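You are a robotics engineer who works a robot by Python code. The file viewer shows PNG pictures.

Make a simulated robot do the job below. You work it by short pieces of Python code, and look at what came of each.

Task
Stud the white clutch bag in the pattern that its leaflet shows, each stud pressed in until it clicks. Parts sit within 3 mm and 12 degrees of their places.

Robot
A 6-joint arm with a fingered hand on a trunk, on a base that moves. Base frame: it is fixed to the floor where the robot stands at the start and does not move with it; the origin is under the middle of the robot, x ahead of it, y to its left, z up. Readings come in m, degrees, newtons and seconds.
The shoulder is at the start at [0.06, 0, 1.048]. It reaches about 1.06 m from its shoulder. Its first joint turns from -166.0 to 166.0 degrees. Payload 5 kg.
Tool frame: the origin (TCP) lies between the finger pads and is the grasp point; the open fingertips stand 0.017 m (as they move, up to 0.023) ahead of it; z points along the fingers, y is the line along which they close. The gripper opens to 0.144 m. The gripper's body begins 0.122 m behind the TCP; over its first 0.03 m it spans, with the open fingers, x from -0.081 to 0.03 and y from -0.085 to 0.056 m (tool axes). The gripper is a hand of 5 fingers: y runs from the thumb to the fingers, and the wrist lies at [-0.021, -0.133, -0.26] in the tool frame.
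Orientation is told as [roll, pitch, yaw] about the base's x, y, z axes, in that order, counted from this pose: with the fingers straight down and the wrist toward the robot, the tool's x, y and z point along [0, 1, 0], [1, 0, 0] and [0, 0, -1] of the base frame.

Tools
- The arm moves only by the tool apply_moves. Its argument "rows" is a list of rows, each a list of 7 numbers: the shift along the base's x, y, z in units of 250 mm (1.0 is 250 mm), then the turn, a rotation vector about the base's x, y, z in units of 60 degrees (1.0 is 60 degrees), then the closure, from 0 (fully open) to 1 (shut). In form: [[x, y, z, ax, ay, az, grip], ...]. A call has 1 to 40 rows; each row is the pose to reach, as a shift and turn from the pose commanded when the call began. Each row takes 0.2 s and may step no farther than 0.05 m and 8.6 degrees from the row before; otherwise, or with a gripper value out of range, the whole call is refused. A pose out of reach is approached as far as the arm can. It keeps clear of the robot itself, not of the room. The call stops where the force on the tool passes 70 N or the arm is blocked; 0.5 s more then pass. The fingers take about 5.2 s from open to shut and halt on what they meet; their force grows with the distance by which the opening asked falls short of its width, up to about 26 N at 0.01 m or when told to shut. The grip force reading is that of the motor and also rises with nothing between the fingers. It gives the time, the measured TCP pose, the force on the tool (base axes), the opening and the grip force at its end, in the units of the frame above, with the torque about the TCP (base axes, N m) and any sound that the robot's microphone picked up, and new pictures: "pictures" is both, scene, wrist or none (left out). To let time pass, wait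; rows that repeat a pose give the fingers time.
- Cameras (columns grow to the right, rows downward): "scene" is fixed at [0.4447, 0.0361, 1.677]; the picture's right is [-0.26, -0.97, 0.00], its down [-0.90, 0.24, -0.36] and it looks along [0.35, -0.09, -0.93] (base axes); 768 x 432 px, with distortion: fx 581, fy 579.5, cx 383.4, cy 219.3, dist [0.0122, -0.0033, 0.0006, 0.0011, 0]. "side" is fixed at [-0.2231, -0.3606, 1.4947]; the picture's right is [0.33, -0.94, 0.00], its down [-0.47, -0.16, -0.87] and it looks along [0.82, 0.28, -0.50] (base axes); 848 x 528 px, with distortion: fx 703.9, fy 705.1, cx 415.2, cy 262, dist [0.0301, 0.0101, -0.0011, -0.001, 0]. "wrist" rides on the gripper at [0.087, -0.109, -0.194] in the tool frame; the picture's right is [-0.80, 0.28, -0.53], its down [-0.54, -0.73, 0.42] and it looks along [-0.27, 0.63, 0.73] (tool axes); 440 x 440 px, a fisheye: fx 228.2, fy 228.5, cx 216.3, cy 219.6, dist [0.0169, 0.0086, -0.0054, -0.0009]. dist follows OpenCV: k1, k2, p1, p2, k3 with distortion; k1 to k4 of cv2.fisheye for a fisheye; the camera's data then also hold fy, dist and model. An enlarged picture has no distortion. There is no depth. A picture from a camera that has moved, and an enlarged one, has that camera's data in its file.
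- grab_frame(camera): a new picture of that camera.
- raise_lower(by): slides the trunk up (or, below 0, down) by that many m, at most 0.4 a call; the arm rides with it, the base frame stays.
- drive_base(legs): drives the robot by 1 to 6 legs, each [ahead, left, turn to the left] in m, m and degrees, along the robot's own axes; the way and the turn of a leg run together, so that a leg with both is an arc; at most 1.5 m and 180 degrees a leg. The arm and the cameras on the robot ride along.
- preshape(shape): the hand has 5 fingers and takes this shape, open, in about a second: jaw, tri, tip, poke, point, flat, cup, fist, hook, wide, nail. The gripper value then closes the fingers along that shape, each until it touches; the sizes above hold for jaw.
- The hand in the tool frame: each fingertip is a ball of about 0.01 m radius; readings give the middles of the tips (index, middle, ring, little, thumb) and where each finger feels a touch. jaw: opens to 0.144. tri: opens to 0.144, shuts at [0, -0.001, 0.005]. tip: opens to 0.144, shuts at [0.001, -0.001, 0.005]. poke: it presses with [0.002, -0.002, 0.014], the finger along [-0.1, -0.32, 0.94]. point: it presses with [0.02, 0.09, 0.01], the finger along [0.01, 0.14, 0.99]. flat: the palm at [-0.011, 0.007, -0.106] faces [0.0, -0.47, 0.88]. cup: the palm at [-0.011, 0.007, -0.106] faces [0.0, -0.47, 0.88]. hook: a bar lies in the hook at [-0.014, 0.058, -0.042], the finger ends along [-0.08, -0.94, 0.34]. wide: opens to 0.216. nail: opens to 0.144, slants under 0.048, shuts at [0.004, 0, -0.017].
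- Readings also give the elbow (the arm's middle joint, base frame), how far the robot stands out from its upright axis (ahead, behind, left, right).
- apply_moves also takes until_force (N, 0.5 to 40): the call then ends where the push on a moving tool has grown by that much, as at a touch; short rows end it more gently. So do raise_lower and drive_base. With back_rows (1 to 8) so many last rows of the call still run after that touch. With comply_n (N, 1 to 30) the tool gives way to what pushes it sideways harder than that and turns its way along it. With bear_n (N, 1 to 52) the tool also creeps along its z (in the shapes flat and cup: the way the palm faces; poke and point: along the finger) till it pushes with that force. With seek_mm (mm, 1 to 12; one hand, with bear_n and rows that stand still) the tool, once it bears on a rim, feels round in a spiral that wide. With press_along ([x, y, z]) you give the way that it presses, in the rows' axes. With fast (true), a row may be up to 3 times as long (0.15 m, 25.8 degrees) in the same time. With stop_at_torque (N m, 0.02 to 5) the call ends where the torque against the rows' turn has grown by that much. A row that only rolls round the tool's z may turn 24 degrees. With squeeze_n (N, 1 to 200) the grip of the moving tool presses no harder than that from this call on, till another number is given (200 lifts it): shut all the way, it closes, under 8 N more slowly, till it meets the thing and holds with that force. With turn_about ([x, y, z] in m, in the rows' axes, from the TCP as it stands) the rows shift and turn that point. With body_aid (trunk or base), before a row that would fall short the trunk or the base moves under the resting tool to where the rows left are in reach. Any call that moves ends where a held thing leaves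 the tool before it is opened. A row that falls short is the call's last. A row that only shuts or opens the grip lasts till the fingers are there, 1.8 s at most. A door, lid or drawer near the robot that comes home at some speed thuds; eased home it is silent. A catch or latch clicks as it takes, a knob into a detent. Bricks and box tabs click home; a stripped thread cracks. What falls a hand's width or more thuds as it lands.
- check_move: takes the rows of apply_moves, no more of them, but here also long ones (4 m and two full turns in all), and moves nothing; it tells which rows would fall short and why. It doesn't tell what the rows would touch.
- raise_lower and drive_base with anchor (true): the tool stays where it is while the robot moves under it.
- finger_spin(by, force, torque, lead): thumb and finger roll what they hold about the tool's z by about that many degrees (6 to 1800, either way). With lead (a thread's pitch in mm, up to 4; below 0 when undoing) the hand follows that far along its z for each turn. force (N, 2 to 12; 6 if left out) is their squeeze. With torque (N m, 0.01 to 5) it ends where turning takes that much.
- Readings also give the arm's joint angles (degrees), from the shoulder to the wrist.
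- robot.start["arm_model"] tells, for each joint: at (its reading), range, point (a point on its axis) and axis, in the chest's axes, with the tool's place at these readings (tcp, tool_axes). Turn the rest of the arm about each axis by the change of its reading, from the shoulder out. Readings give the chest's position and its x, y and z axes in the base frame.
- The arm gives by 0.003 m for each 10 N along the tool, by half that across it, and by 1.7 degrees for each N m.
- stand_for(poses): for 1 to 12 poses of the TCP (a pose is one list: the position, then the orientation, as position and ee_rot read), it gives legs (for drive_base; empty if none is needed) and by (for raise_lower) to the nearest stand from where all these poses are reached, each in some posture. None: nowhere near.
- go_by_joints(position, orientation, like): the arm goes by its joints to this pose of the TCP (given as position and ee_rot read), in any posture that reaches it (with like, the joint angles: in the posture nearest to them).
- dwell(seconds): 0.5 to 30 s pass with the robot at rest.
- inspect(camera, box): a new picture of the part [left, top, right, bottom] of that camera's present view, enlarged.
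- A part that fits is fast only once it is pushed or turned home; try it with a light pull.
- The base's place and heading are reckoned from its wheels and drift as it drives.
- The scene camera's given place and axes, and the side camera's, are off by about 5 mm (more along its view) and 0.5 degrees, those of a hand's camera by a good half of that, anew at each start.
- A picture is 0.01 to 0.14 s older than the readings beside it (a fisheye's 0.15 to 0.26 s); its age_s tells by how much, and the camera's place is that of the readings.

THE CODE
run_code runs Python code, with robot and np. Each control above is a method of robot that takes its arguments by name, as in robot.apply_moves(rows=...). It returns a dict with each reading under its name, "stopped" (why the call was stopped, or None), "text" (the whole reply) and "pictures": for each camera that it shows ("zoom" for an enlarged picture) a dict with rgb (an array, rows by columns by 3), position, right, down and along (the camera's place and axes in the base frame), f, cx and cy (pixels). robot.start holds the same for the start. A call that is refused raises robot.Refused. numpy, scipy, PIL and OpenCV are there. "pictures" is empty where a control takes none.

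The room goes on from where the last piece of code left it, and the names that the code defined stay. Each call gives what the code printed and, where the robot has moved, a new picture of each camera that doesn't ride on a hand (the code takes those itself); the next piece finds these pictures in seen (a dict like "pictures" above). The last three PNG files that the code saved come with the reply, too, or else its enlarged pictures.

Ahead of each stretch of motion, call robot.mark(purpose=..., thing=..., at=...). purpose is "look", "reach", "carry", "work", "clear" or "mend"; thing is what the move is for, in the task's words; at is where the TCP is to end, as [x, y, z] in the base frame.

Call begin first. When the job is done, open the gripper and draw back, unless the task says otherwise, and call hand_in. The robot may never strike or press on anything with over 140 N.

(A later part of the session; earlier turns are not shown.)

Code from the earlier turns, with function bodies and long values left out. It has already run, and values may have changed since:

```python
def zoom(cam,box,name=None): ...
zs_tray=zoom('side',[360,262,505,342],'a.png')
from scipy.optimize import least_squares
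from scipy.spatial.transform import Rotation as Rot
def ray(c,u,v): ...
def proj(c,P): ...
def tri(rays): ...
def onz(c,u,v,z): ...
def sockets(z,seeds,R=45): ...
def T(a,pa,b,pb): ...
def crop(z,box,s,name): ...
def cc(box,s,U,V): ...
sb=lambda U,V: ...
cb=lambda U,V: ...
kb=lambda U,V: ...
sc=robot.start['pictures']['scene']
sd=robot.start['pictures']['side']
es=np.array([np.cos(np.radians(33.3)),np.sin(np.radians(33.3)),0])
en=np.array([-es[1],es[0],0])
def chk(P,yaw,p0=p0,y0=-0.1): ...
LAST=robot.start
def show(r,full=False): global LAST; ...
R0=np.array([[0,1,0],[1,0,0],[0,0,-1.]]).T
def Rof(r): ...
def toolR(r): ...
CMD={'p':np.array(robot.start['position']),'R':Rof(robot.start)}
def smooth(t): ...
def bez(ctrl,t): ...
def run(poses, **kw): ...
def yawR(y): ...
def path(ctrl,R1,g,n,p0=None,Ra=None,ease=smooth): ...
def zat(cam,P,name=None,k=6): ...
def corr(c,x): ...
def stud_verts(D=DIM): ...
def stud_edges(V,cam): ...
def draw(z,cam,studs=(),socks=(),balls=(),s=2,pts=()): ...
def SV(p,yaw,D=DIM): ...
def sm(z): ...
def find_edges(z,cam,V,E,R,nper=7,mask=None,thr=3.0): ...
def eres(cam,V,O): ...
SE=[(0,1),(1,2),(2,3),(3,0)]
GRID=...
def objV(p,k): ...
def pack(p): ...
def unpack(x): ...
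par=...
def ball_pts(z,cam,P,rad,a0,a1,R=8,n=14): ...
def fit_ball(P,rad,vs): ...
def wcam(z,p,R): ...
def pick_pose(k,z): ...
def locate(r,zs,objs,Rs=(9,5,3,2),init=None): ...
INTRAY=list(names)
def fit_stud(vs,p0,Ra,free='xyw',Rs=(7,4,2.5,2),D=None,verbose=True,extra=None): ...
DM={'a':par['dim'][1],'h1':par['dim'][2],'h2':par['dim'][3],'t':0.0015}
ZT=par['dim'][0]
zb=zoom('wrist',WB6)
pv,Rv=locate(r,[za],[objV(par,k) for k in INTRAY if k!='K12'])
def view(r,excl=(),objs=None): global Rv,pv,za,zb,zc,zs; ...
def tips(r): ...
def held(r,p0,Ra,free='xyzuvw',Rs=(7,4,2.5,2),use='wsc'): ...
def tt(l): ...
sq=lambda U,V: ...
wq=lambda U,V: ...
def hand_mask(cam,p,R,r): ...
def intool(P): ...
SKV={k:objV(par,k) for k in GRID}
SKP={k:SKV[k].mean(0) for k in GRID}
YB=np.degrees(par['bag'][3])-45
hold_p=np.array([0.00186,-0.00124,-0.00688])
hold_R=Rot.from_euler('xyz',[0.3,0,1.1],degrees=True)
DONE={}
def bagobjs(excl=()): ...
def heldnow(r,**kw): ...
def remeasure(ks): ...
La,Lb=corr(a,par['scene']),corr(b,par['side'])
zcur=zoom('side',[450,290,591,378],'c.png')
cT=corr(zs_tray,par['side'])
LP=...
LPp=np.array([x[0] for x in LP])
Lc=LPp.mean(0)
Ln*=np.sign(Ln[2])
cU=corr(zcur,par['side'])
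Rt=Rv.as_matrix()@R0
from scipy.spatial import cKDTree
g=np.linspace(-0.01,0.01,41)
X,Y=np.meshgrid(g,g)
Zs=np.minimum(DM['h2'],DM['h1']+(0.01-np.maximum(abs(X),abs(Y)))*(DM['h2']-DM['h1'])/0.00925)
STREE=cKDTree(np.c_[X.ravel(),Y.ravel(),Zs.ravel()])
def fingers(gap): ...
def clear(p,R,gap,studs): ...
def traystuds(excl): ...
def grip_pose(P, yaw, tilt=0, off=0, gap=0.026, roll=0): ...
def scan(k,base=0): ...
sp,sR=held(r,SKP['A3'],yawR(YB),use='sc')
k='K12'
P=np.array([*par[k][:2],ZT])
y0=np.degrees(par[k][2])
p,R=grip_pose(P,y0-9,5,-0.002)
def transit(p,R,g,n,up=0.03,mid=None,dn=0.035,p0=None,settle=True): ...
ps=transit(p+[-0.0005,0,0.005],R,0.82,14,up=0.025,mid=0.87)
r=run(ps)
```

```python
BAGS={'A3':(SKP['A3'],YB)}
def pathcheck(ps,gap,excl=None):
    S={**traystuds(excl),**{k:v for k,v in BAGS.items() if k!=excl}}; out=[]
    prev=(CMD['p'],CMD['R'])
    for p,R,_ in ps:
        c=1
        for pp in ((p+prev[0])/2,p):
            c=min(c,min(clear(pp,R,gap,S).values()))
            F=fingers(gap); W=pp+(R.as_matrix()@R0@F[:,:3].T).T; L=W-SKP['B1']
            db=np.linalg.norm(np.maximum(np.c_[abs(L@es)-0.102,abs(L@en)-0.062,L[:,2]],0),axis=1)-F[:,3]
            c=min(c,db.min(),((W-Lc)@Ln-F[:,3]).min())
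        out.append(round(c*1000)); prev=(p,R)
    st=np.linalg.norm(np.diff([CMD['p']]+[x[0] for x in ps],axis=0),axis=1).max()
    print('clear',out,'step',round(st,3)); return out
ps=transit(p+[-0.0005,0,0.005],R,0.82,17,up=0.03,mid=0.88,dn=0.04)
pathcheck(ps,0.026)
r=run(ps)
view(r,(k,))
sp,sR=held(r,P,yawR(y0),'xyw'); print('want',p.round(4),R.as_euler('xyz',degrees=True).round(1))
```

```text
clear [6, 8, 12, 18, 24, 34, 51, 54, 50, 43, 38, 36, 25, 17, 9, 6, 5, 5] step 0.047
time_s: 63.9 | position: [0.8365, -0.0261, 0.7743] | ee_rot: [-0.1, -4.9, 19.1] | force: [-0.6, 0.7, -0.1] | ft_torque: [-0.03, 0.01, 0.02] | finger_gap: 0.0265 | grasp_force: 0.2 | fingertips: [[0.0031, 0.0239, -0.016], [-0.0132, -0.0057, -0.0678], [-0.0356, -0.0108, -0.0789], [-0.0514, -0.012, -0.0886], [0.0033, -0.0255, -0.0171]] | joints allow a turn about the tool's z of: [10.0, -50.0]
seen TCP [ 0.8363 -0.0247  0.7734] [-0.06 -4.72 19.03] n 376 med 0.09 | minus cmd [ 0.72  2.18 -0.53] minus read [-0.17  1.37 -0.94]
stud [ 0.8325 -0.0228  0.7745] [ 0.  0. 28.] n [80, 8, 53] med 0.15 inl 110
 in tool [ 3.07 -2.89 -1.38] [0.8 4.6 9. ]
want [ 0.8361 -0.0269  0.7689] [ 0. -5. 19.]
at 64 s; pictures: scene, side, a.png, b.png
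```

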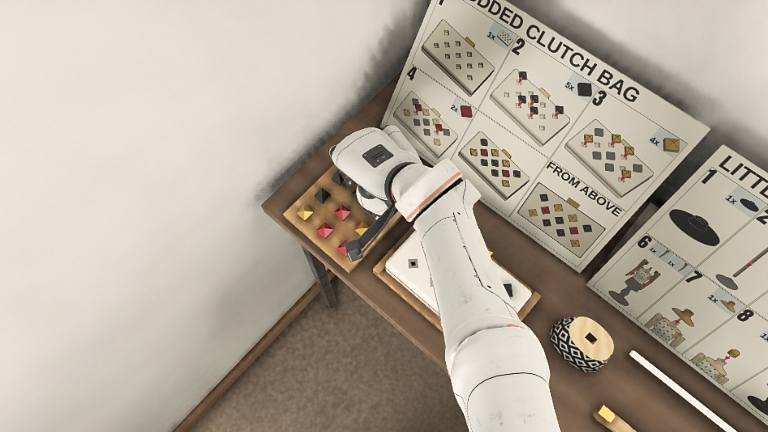

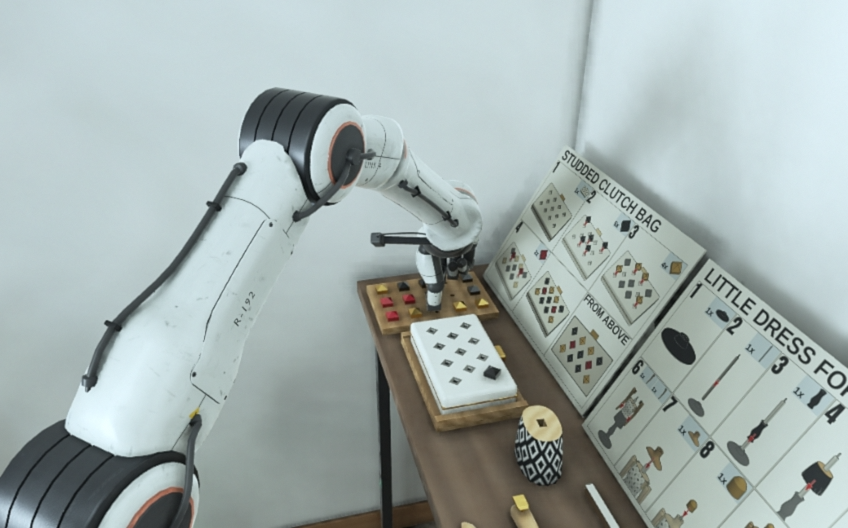

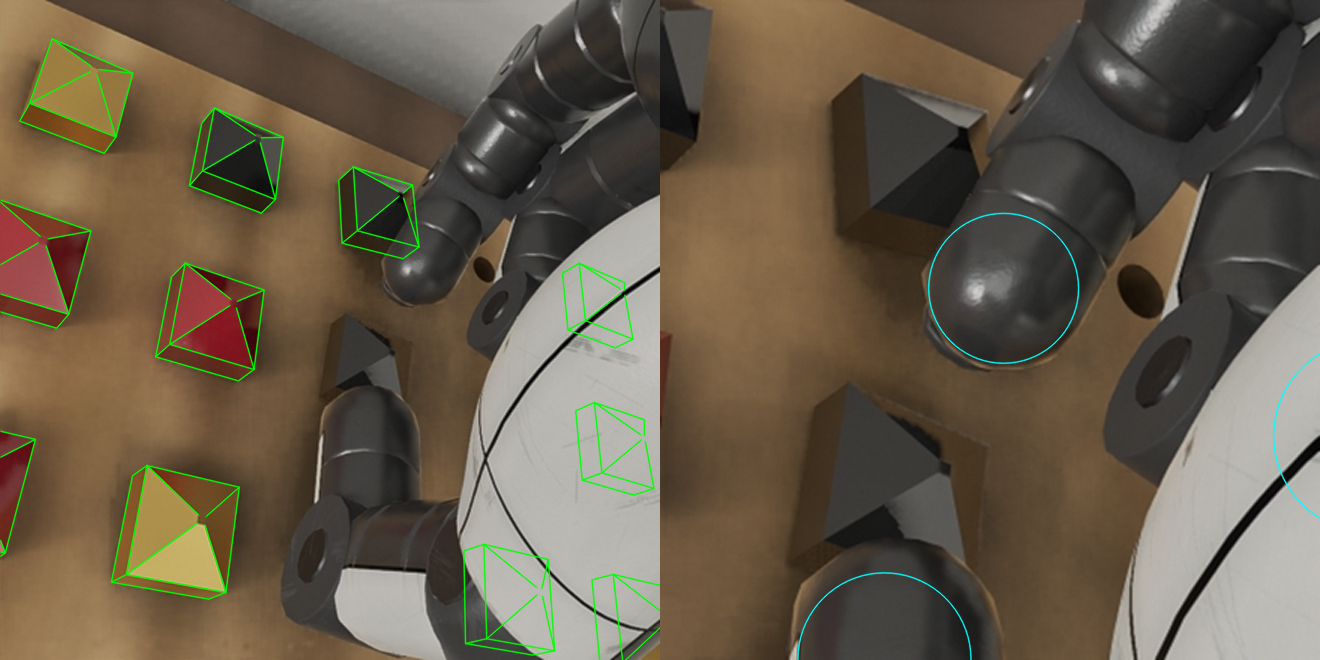

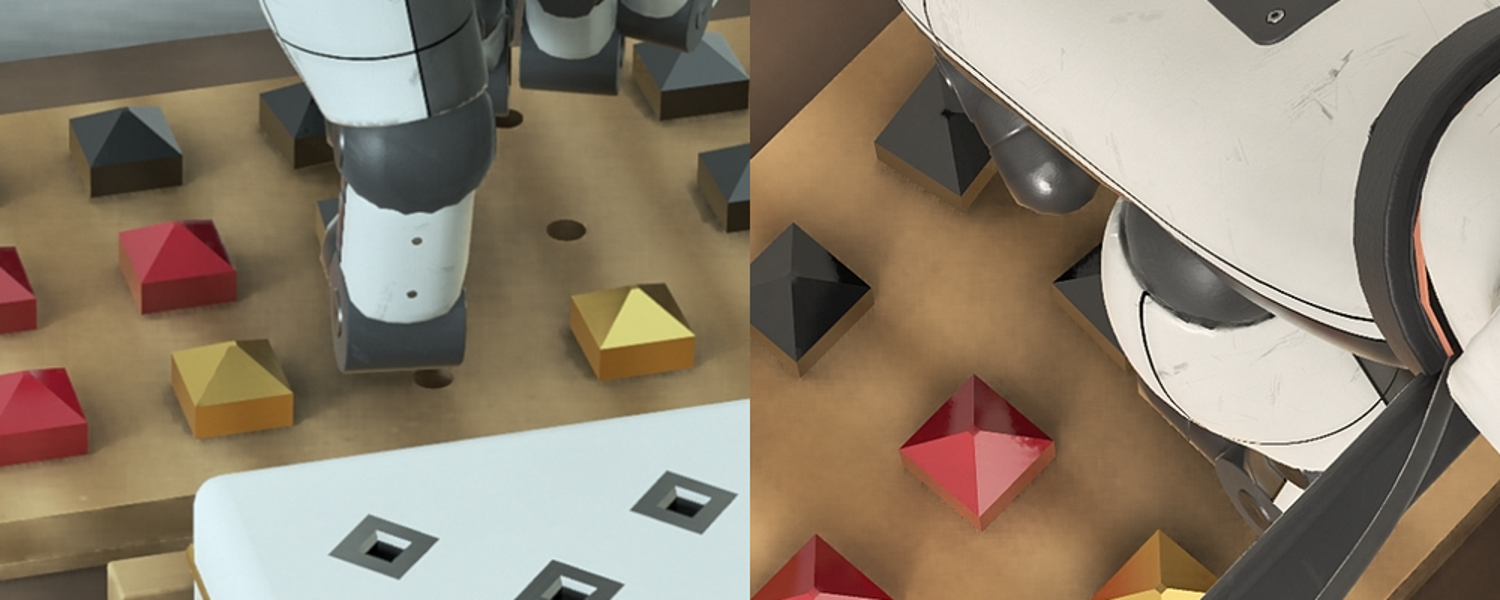

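```python
def down_to(p,g=0.82,extra=0.0025,F=3):
    d=(p-pv); q=CMD['p']+[0.85*d[0],0.85*d[1],0]; H=-d[2]
    dzs=[0.3*H,0.6*H,H-0.0008]+list(np.arange(H+0.0002,H+extra+1e-4,0.001))
    return run([(q-[0,0,dz],CMD['R'],g) for dz in dzs],until_force=F)
def fitbag(cams=('side','scene'),skip=()):
    global SKV,SKP,YB,DONE,BAGS
    vs=[]
    for cn in cams:
        for P in (SKP['B0'],SKP['B2']):
            z=zat(cn,P); vs.append((z,corr(z,par[cn])))
    b0=par['bag'].copy(); x=np.zeros(3)
    def Vs(x):
        b=b0.copy(); b[[0,1,3]]+=x; return {k:objV({'bag':b},k) for k in GRID if k not in DONE and k not in skip}
    for Rr in (7,4,2):
        V=Vs(x); obs=[(cam,k,find_edges(z,cam,V[k],SE,Rr,thr=12)) for z,cam in vs for k in V]
        def F(x,raw=False):
            V=Vs(x); e=np.concatenate([eres(cam,V[k],O) for cam,k,O in obs]); c=Rr/4
            return e if raw else np.sign(e)*c*np.sqrt(np.log1p((e/c)**2))
        x=least_squares(F,x,x_scale=1e-3).x
    e=F(x,True); print('bag moved',(x[:2]*1000).round(2),np.degrees(x[2]).round(2),'n',len(e),'med',np.median(abs(e)).round(2))
    par['bag']=b0.copy(); par['bag'][[0,1,3]]+=x
    SKV={k:objV(par,k) for k in GRID}; SKP={k:SKV[k].mean(0) for k in GRID}; YB=np.degrees(par['bag'][3])-45
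    DONE={k:SV(SKP[k],YB,DM) for k in DONE}; BAGS={k:(SKP[k],YB) for k in DONE}
def checkstud(k,cams=('side','scene')):
    vs=[]
    for cn in cams:
        z=zat(cn,SKP[k]); vs.append((z,corr(z,par[cn]),None))
    p,R,n=fit_stud(vs,SKP[k],yawR(YB),'xyzuvw' if len(cams)>1 else 'zw',verbose=False)
    print(k,'off mm',((p-SKP[k])*1000).round(2),(yawR(-YB)*R).as_euler('xyz',degrees=True).round(1),n)
r=down_to(p)
view(r,(k,))
sp,sR=held(r,P,yawR(y0),'xyw')
fitbag(); checkstud('A3')
```

```text
time_s: 65.8 | position: [0.8353, -0.0275, 0.7691] | ee_rot: [0.0, -4.8, 19.0] | force: [-0.9, 0.1, 0.6] | ft_torque: [-0.06, 0.03, -0.03] | finger_gap: 0.0265 | grasp_force: 0.0 | fingertips: [[0.0031, 0.0239, -0.016], [-0.0132, -0.0057, -0.0678], [-0.0356, -0.0108, -0.0789], [-0.0514, -0.012, -0.0886], [0.0031, -0.0239, -0.0181]] | touch: [-, -, -, -, [0.0031, -0.0253, -0.0073]] | joints allow a turn about the tool's z of: [10.0, -50.0] | stopped in row 6: the force on the tool changed by as much as was asked; the commanded pose now lies on the row's line, as far along as the tool got
seen TCP [ 0.8358 -0.0275  0.7685] [-0.03 -4.69 19.03] n 377 med 0.09 | minus cmd [ 0.52  0.02 -0.59] minus read [ 0.52  0.02 -0.59]
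stud [ 0.8325 -0.0228  0.7745] [ 0.   0.  27.9] n [87, 20, 64] med 0.16 inl 139
 in tool [ 5.47 -1.12 -6.09] [0.8 4.6 8.9]
bag moved [0.18 0.37] -0.08 n 592 med 0.08
A3 off mm [-0.04 -0.01  0.43] [-0.3  0.2 -0.3] 104
at 66 s; pictures: scene, side, a.png, b.png
```

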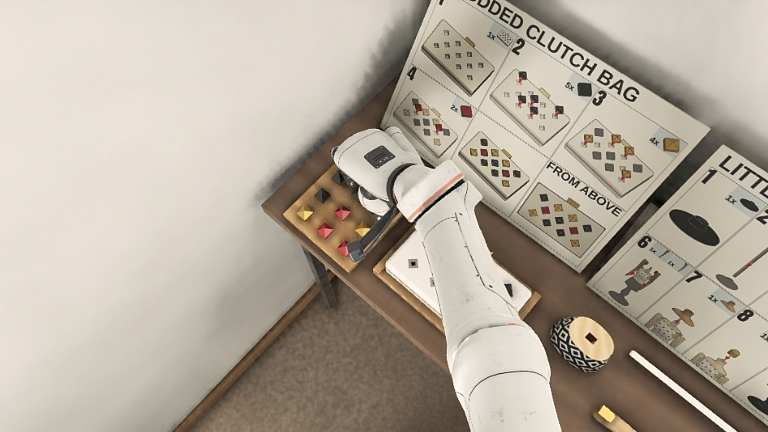

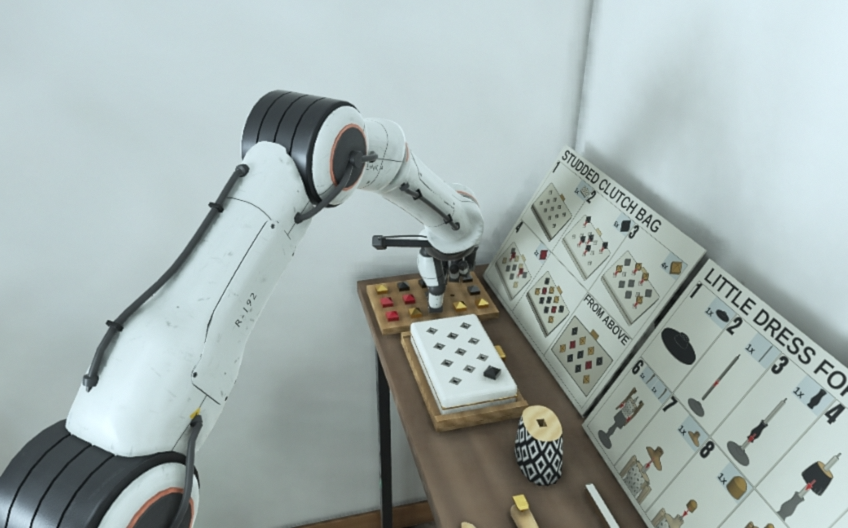

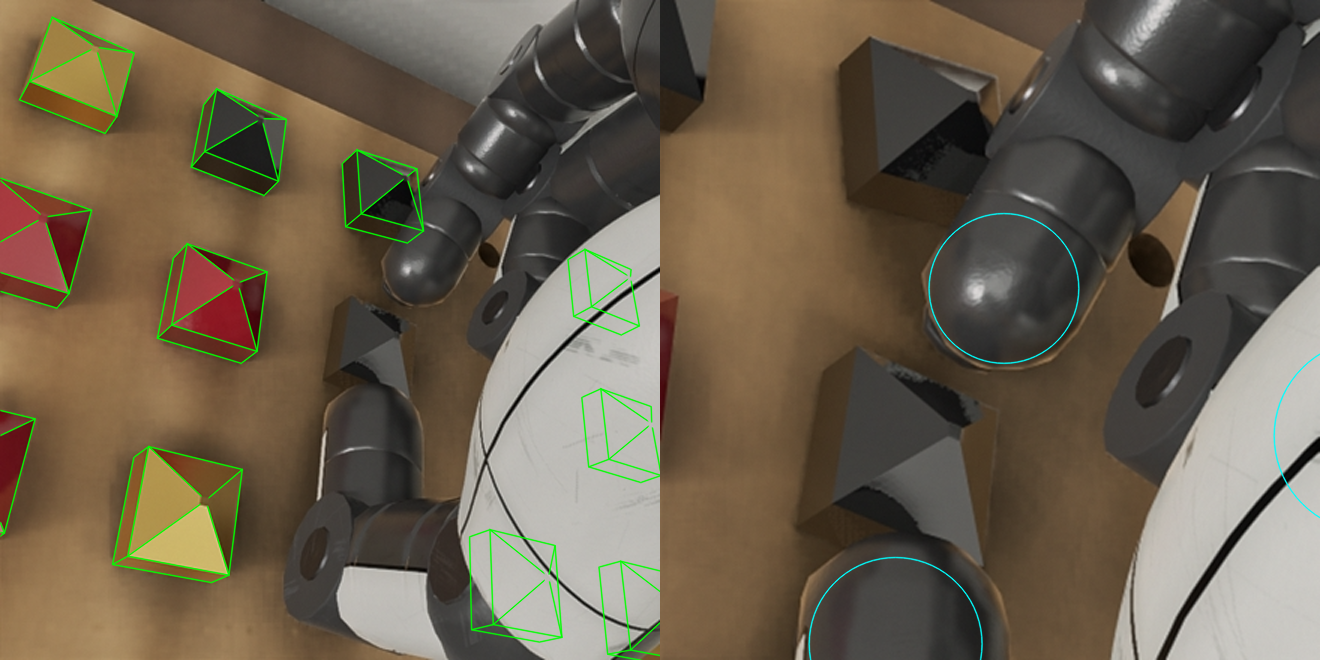

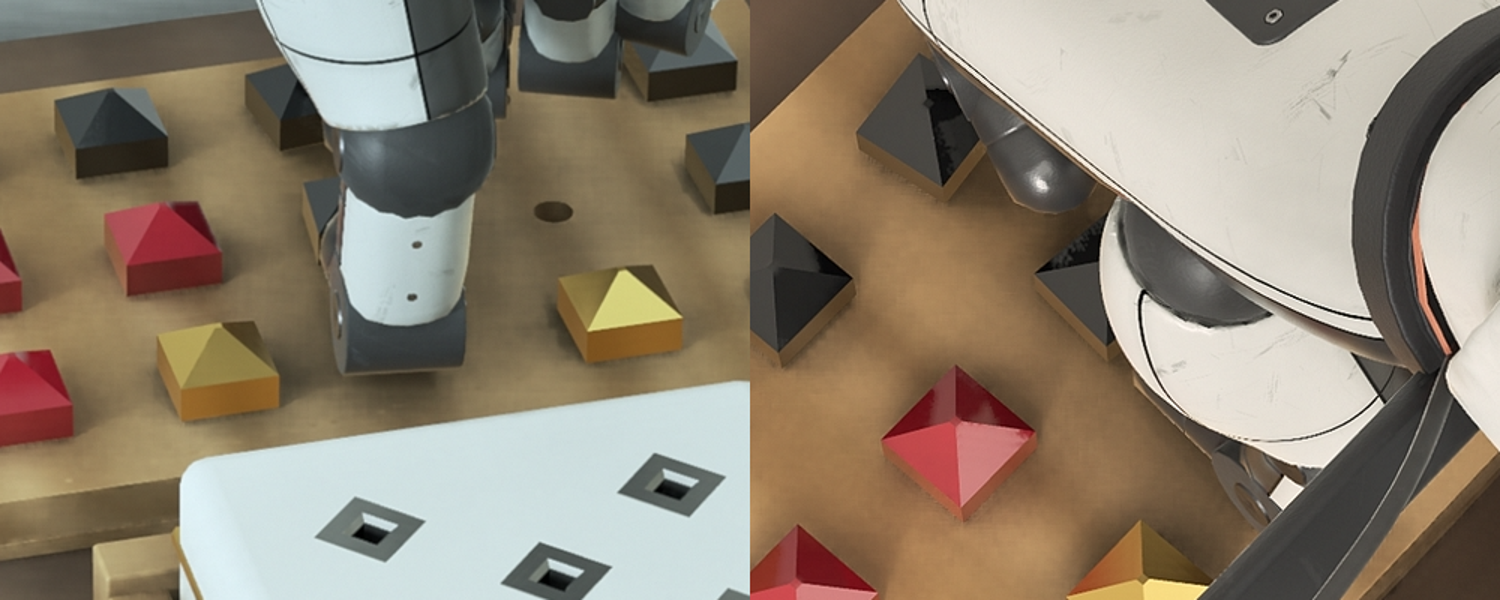

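```python
def sethold():
    global hold_p,hold_R
    hold_p=intool(sp); hold_R=Rv.inv()*sR
def held_multi(r,P,ys,**kw):
    vs=[(z,cam,hand_mask(cam,pv,Rv,r)) for z,cam in [(zb,wcam(zb,pv,Rv)),(zs,corr(zs,par['side'])),(zc,corr(zc,par['scene']))]]
    best=max((fit_stud(vs,P,yawR(y),'xyw',verbose=False) for y in ys),key=lambda o:o[2])
    return held(r,best[0],best[1],Rs=(4,2.5,2),**kw)
r=run([(CMD['p'],CMD['R'],1.0)],squeeze_n=5,bear_n=3)
view(r,(k,))
sp,sR=held_multi(r,P,(28,24,20)); sethold()
```

```text
time_s: 67.6 | position: [0.8356, -0.0272, 0.7687] | ee_rot: [0.0, -5.0, 19.1] | force: [-1.8, -0.5, 4.6] | ft_torque: [0.03, 0.01, 0.02] | finger_gap: 0.0144 | grasp_force: 5.0 | fingertips: [[0.0037, 0.0164, -0.0151], [-0.0117, -0.0052, -0.0799], [-0.0349, -0.0086, -0.09], [-0.0513, -0.0088, -0.0978], [0.0034, -0.0203, -0.0181]] | touch: [[0.0012, 0.0095, -0.0109], -, -, -, [0.004, -0.0128, -0.0129]] | joints allow a turn about the tool's z of: [10.0, -60.0]
seen TCP [ 0.8363 -0.0273  0.7681] [-0.05 -4.85 19.03] n 378 med 0.08 | minus cmd [ 0.67 -0.06 -0.6 ] minus read [ 0.67 -0.06 -0.6 ]
stud [ 0.832  -0.0228  0.7745] [-0.4 -0.2 26. ] n [76, 11, 51] med 0.12 inl 111
 in tool [ 5.65 -2.07 -6.61] [0.3 4.6 7. ]
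at 68 s; pictures: scene, side, a.png, b.png
```

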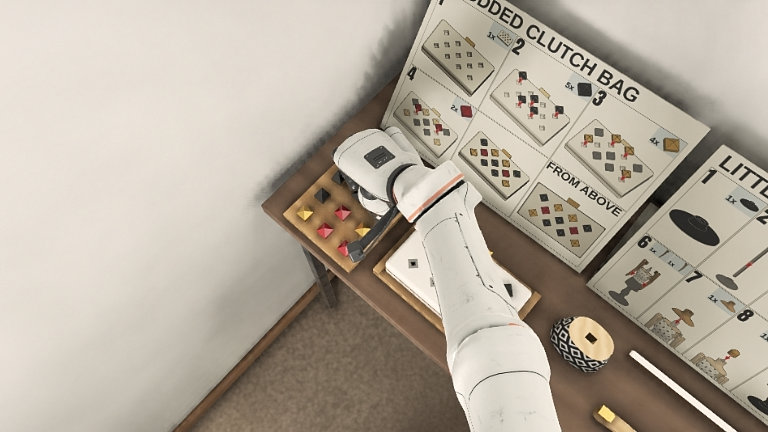

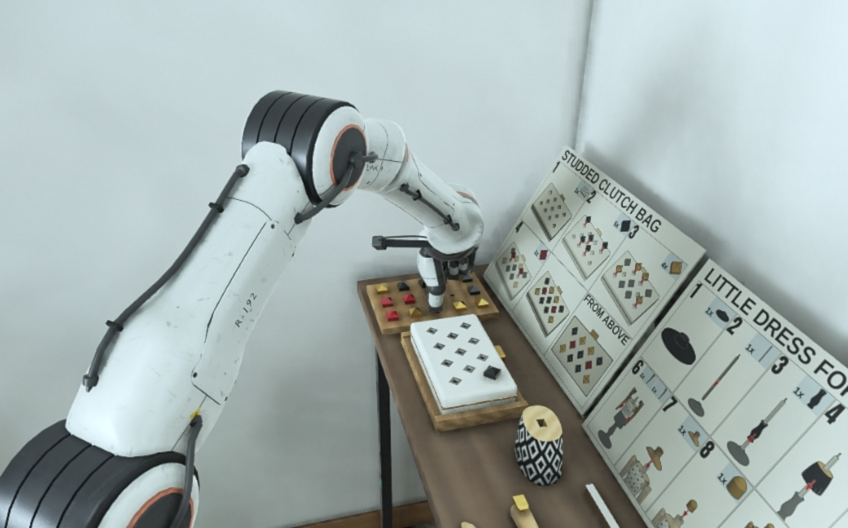

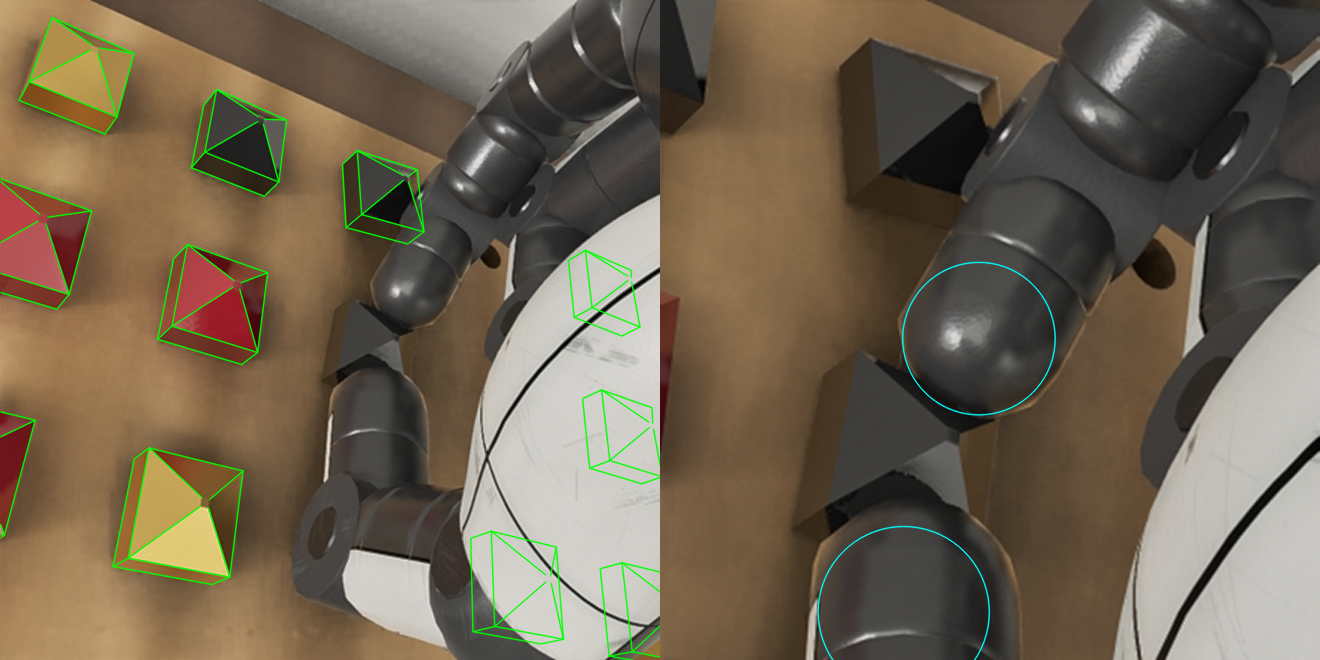

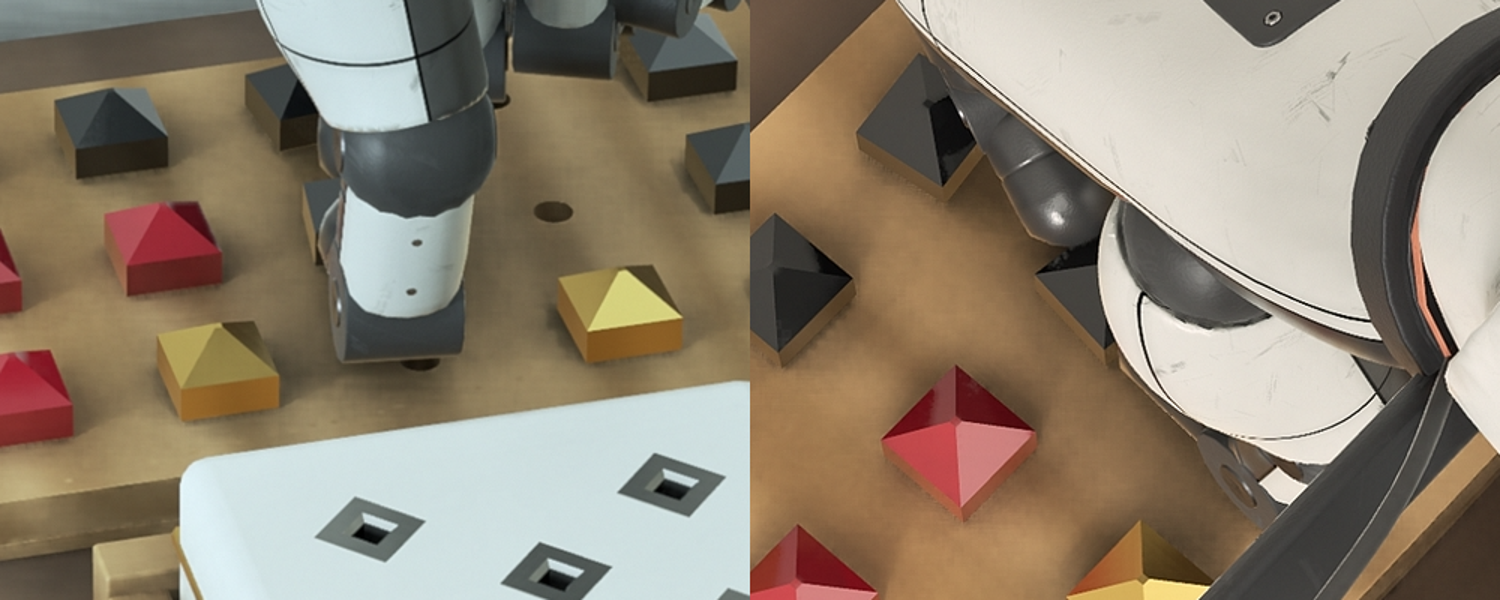

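```python
def place_pose(k,h,quarter=0):
    R=yawR(YB+90*quarter)*hold_R.inv()
    return SKP[k]+[0,0,h]-R.as_matrix()@R0@hold_p,R
tk='C2'
p,R=place_pose(tk,0)
robot.mark(purpose='carry',thing='black stud',at=[float(x) for x in p])
r=run([(CMD['p']+[0,0,dz],CMD['R'],1.0) for dz in (0.002,0.005,0.006)])
view(r,(k,))
sp,sR=heldnow(r,use='w')
```

```text
time_s: 68.5 | position: [0.8373, -0.0282, 0.7734] | ee_rot: [0.0, -4.9, 19.1] | force: [0.7, -0.1, -0.6] | ft_torque: [0.01, 0.02, -0.02] | finger_gap: 0.014 | grasp_force: 5.0 | fingertips: [[0.0037, 0.0164, -0.0151], [-0.0111, -0.0038, -0.0801], [-0.0361, -0.0082, -0.09], [-0.0513, -0.0088, -0.0978], [0.0034, -0.0203, -0.0181]] | touch: [[0.0017, 0.0094, -0.0094], -, -, -, [0.0023, -0.0109, -0.0109]] | joints allow a turn about the tool's z of: [10.0, -50.0]
seen TCP [ 0.8369 -0.0276  0.7713] [-0.06 -4.76 19.05] n 367 med 0.09 | minus cmd [ 1.27 -0.38 -3.42] minus read [-0.43  0.62 -2.12]
stud [ 0.8326 -0.0233  0.7765] [-1.5  4.  24.5] n [72] med 0.17 inl 66
 in tool [ 5.43 -2.18 -5.45] [-1.   8.8  5.5]
at 69 s; pictures: scene, side, a.png, b.png
```

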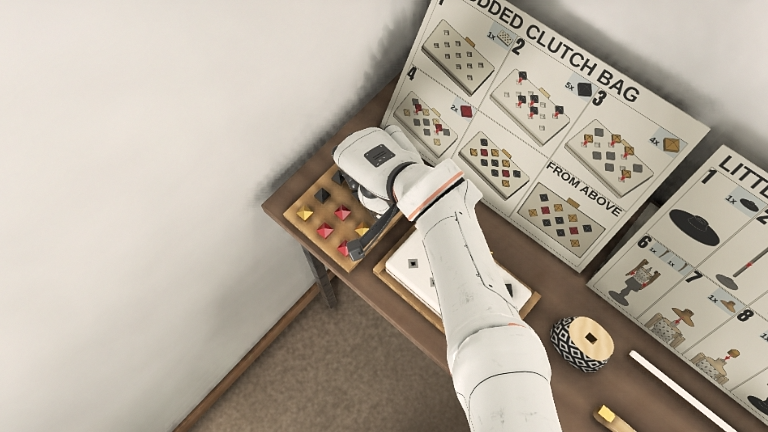

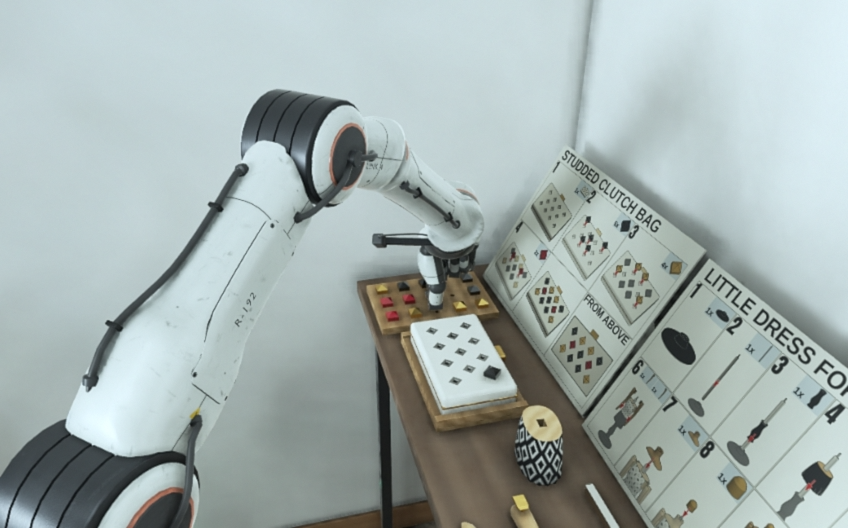

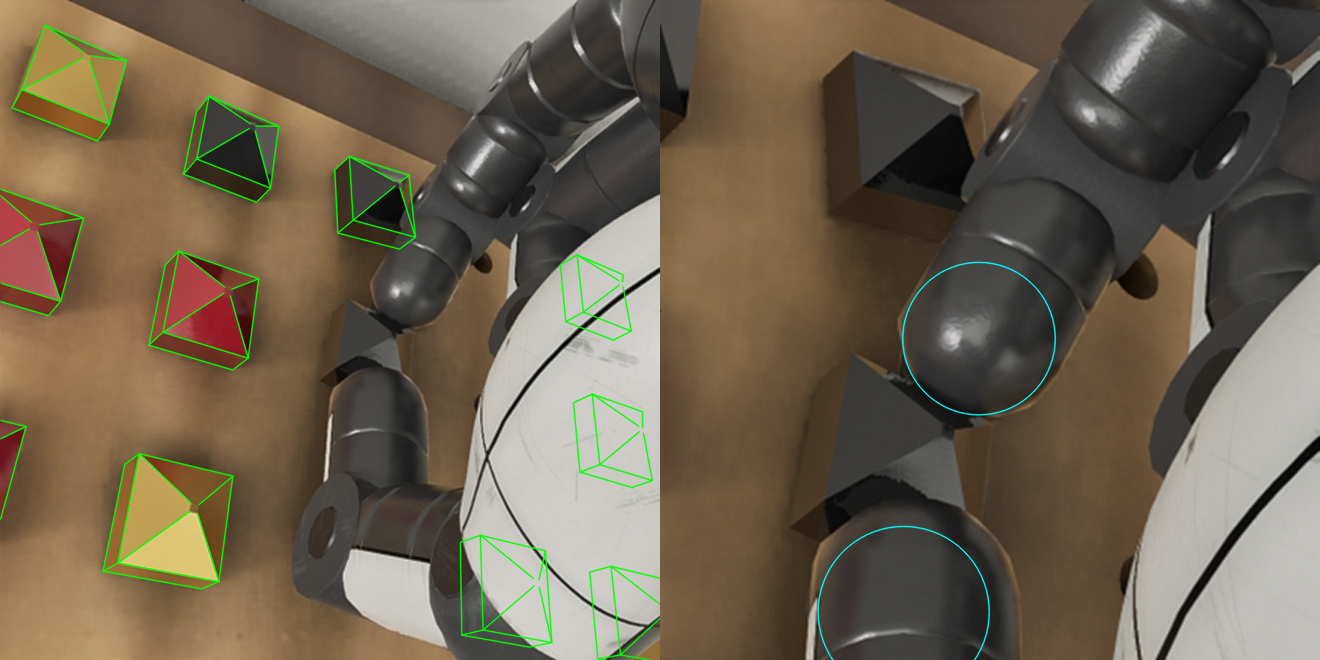

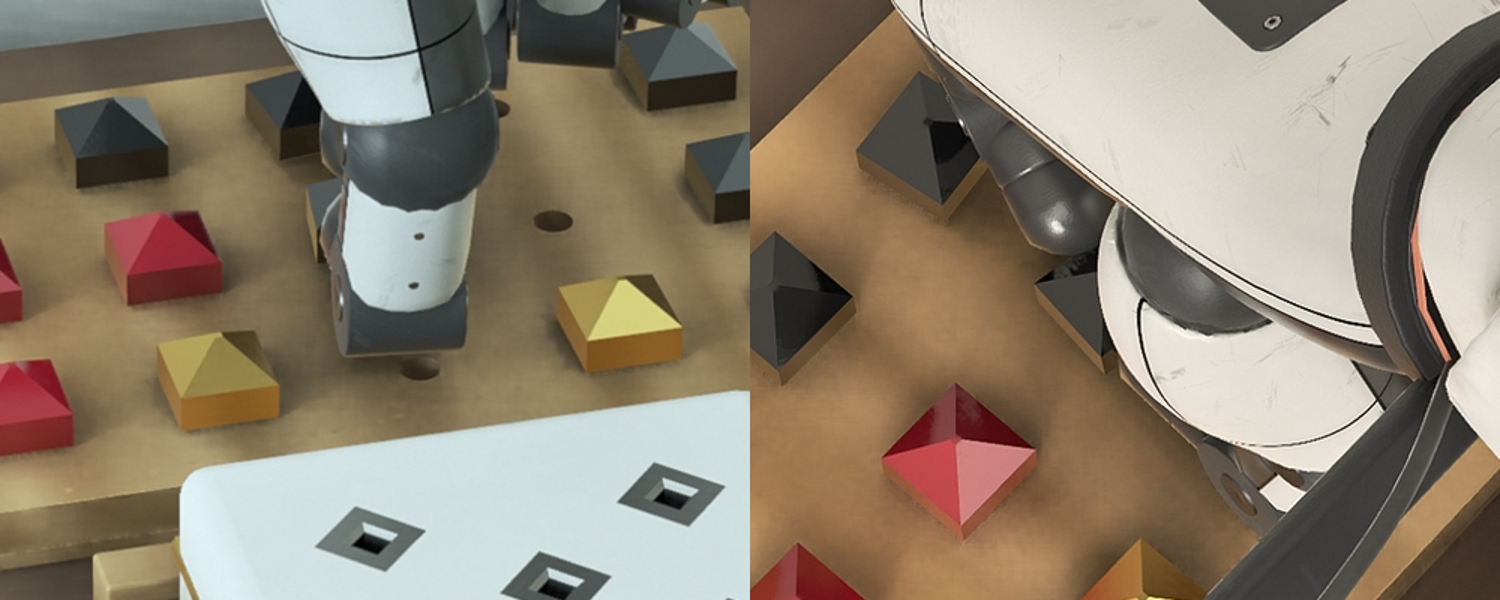

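```python
sethold()
r=show(robot.dwell(seconds=0.5))
view(r,(k,))
sp,sR=heldnow(r,use='w')
sp,sR=heldnow(r)
```

```text
time_s: 69.0 | position: [0.8373, -0.0283, 0.7735] | ee_rot: [0.0, -4.9, 19.1] | force: [-0.6, 0.0, -0.4] | mean force: [-0.15, -0.3, -0.13] | ft_torque: [-0.04, -0.01, 0.02] | finger_gap: 0.014 | grasp_force: 4.6 | fingertips: [[0.0037, 0.0164, -0.0151], [-0.0111, -0.0038, -0.0801], [-0.0361, -0.0082, -0.09], [-0.0513, -0.0088, -0.0978], [0.0034, -0.0203, -0.0181]] | touch: [[0.0011, 0.0089, -0.0095], -, -, -, [0.0027, -0.0107, -0.0113]]
seen TCP [ 0.8367 -0.0277  0.7718] [-0.07 -4.76 19.03] n 366 med 0.09 | minus cmd [ 1.07 -0.5  -2.87] minus read [-0.63  0.6  -1.67]
stud [ 0.8337 -0.0236  0.7753] [-0.2  4.8 24.9] n [68] med 0.2 inl 59
 in tool [ 4.85 -1.16 -3.54] [0.4 9.6 5.9]
stud [ 0.8325 -0.0234  0.777 ] [-1.4  4.2 24.4] n [72, 9, 48] med 0.1 inl 112
 in tool [ 5.39 -2.13 -5.32] [-0.9  8.9  5.5]
at 69 s; pictures: scene, side, a.png, b.png
```

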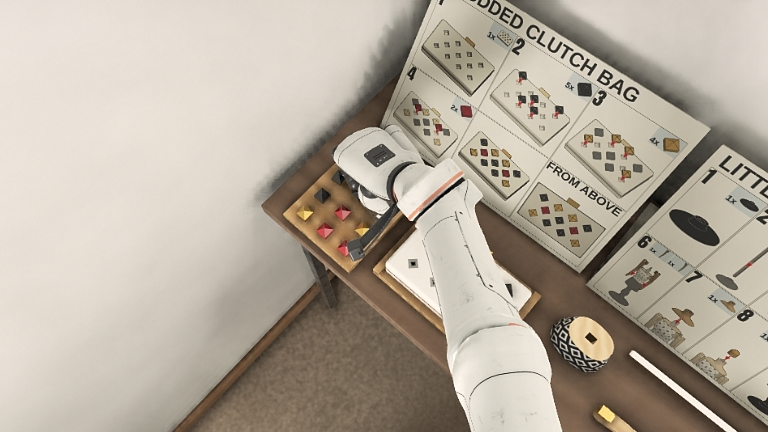

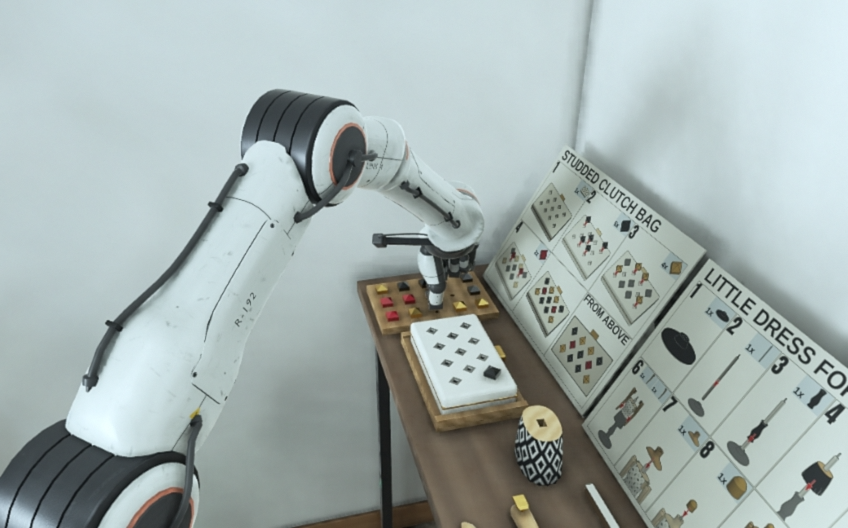

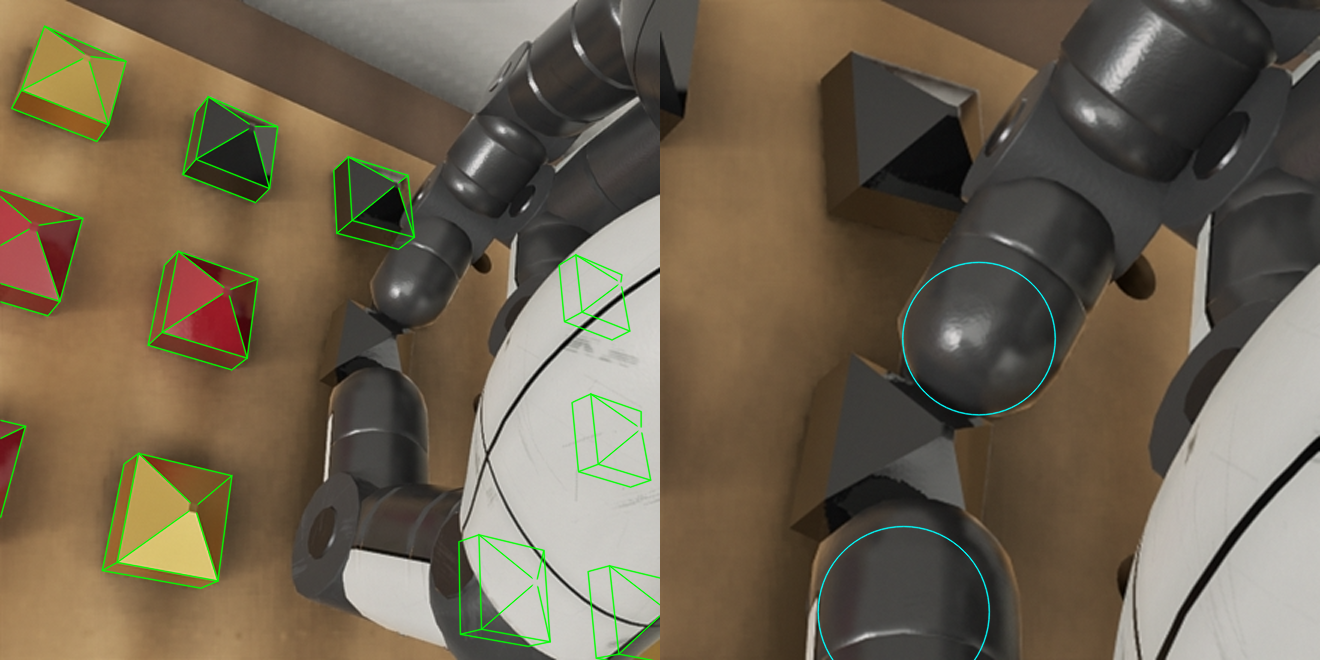

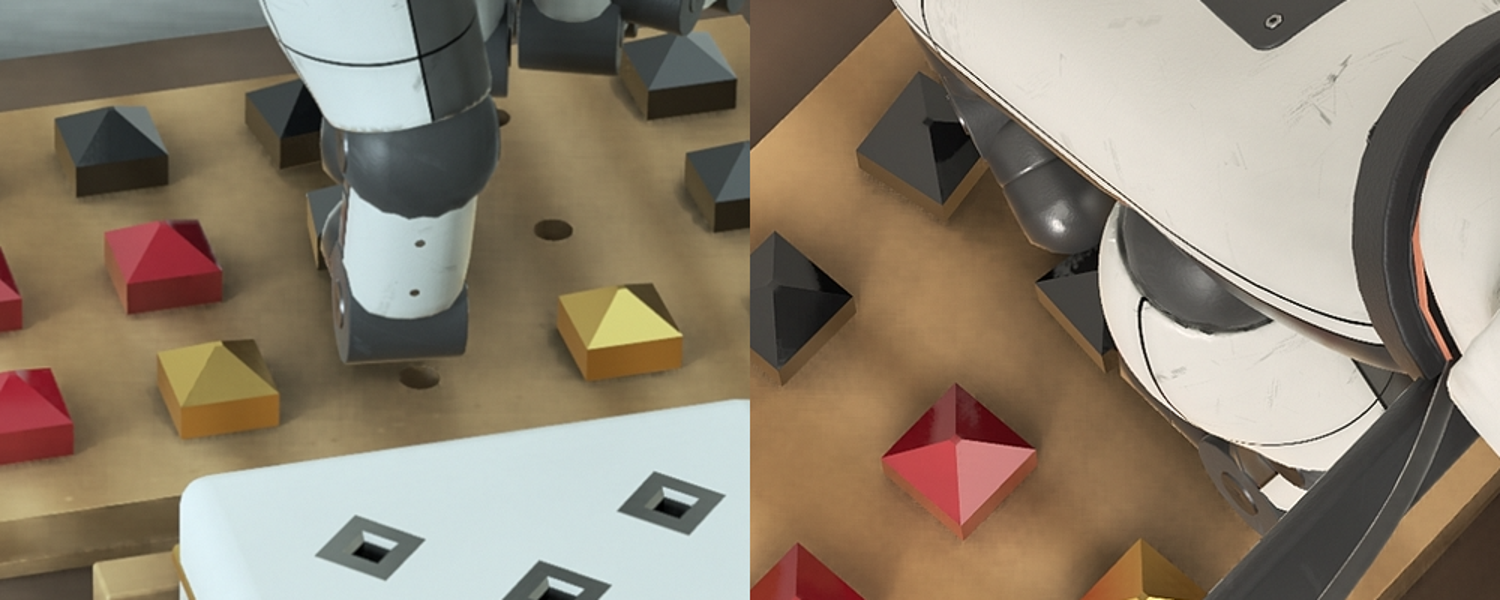

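```python
sethold(); INTRAY.remove(k)
def carry(tk,quarter=0,h=0.0135,n=17):
    global sp,sR
    p,R=place_pose(tk,h,quarter)
    robot.mark(purpose='carry',thing=THING,at=[float(x) for x in p-[0,0,h]])
    b=0.5*(pv-CMD['p'])+0.5*(np.array(LAST['position'])-CMD['p']+[-0.0005,0.0004,-0.0004])
    while True:
        ps=transit(p-b,R,1.0,n,up=0.04,mid=0.885,dn=0.02)
        if np.linalg.norm(np.diff([x[0] for x in ps],axis=0),axis=1).max()<0.046: break
        n+=1
    c=pathcheck(ps,0.017)
    assert min(c[2:])>1
    r=run(ps)
    view(r,objs=bagobjs((tk,)))
    sp,sR=heldnow(r); print('off',((sp-SKP[tk])*1000).round(2),(yawR(-YB-90*quarter)*sR).as_euler('xyz',degrees=True).round(1)); sethold()
    return r
THING='black stud'
r=carry('C2',n=15)
```

```text
clear [9, 14, 24, 39, 45, 44, 48, 51, 50, 42, 33, 25, 19, 16, 15, 15] step 0.045
time_s: 72.2 | position: [0.6222, -0.1243, 0.8351] | ee_rot: [1.9, -8.5, -14.8] | force: [0.0, 0.5, 0.0] | ft_torque: [0.01, -0.01, 0.06] | finger_gap: 0.014 | grasp_force: 4.9 | fingertips: [[0.0037, 0.0164, -0.0151], [-0.0111, -0.0038, -0.0801], [-0.0361, -0.0082, -0.09], [-0.0513, -0.0088, -0.0978], [0.0034, -0.0203, -0.0181]] | touch: [[0.0, 0.0086, -0.0091], -, -, -, [0.0017, -0.0109, -0.0101]] | out of reach, approached as far as the arm can: row 12 (row 12: joint 4 at its end (1 is at the shoulder); short by 0.01 m and 2.0 degrees) | joints allow a turn about the tool's z of: [0.0, 0.0]
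seen TCP [ 0.622  -0.1228  0.8363] [  1.94  -8.36 -14.56] n 113 med 0.08 | minus cmd [ 9.45  3.67 15.26] minus read [-0.15  1.53  1.2 ]
stud [ 0.6212 -0.1176  0.8404] [ 0.9  0.6 -9.1] n [70, 49, 48] med 0.48 inl 101
 in tool [ 4.95 -1.49 -4.16] [-0.3  9.1  5.2]
off [ 8.74  3.59 29.96] [0.9 0.6 2.5]
at 72 s; pictures: scene, side, a.png, b.png
```

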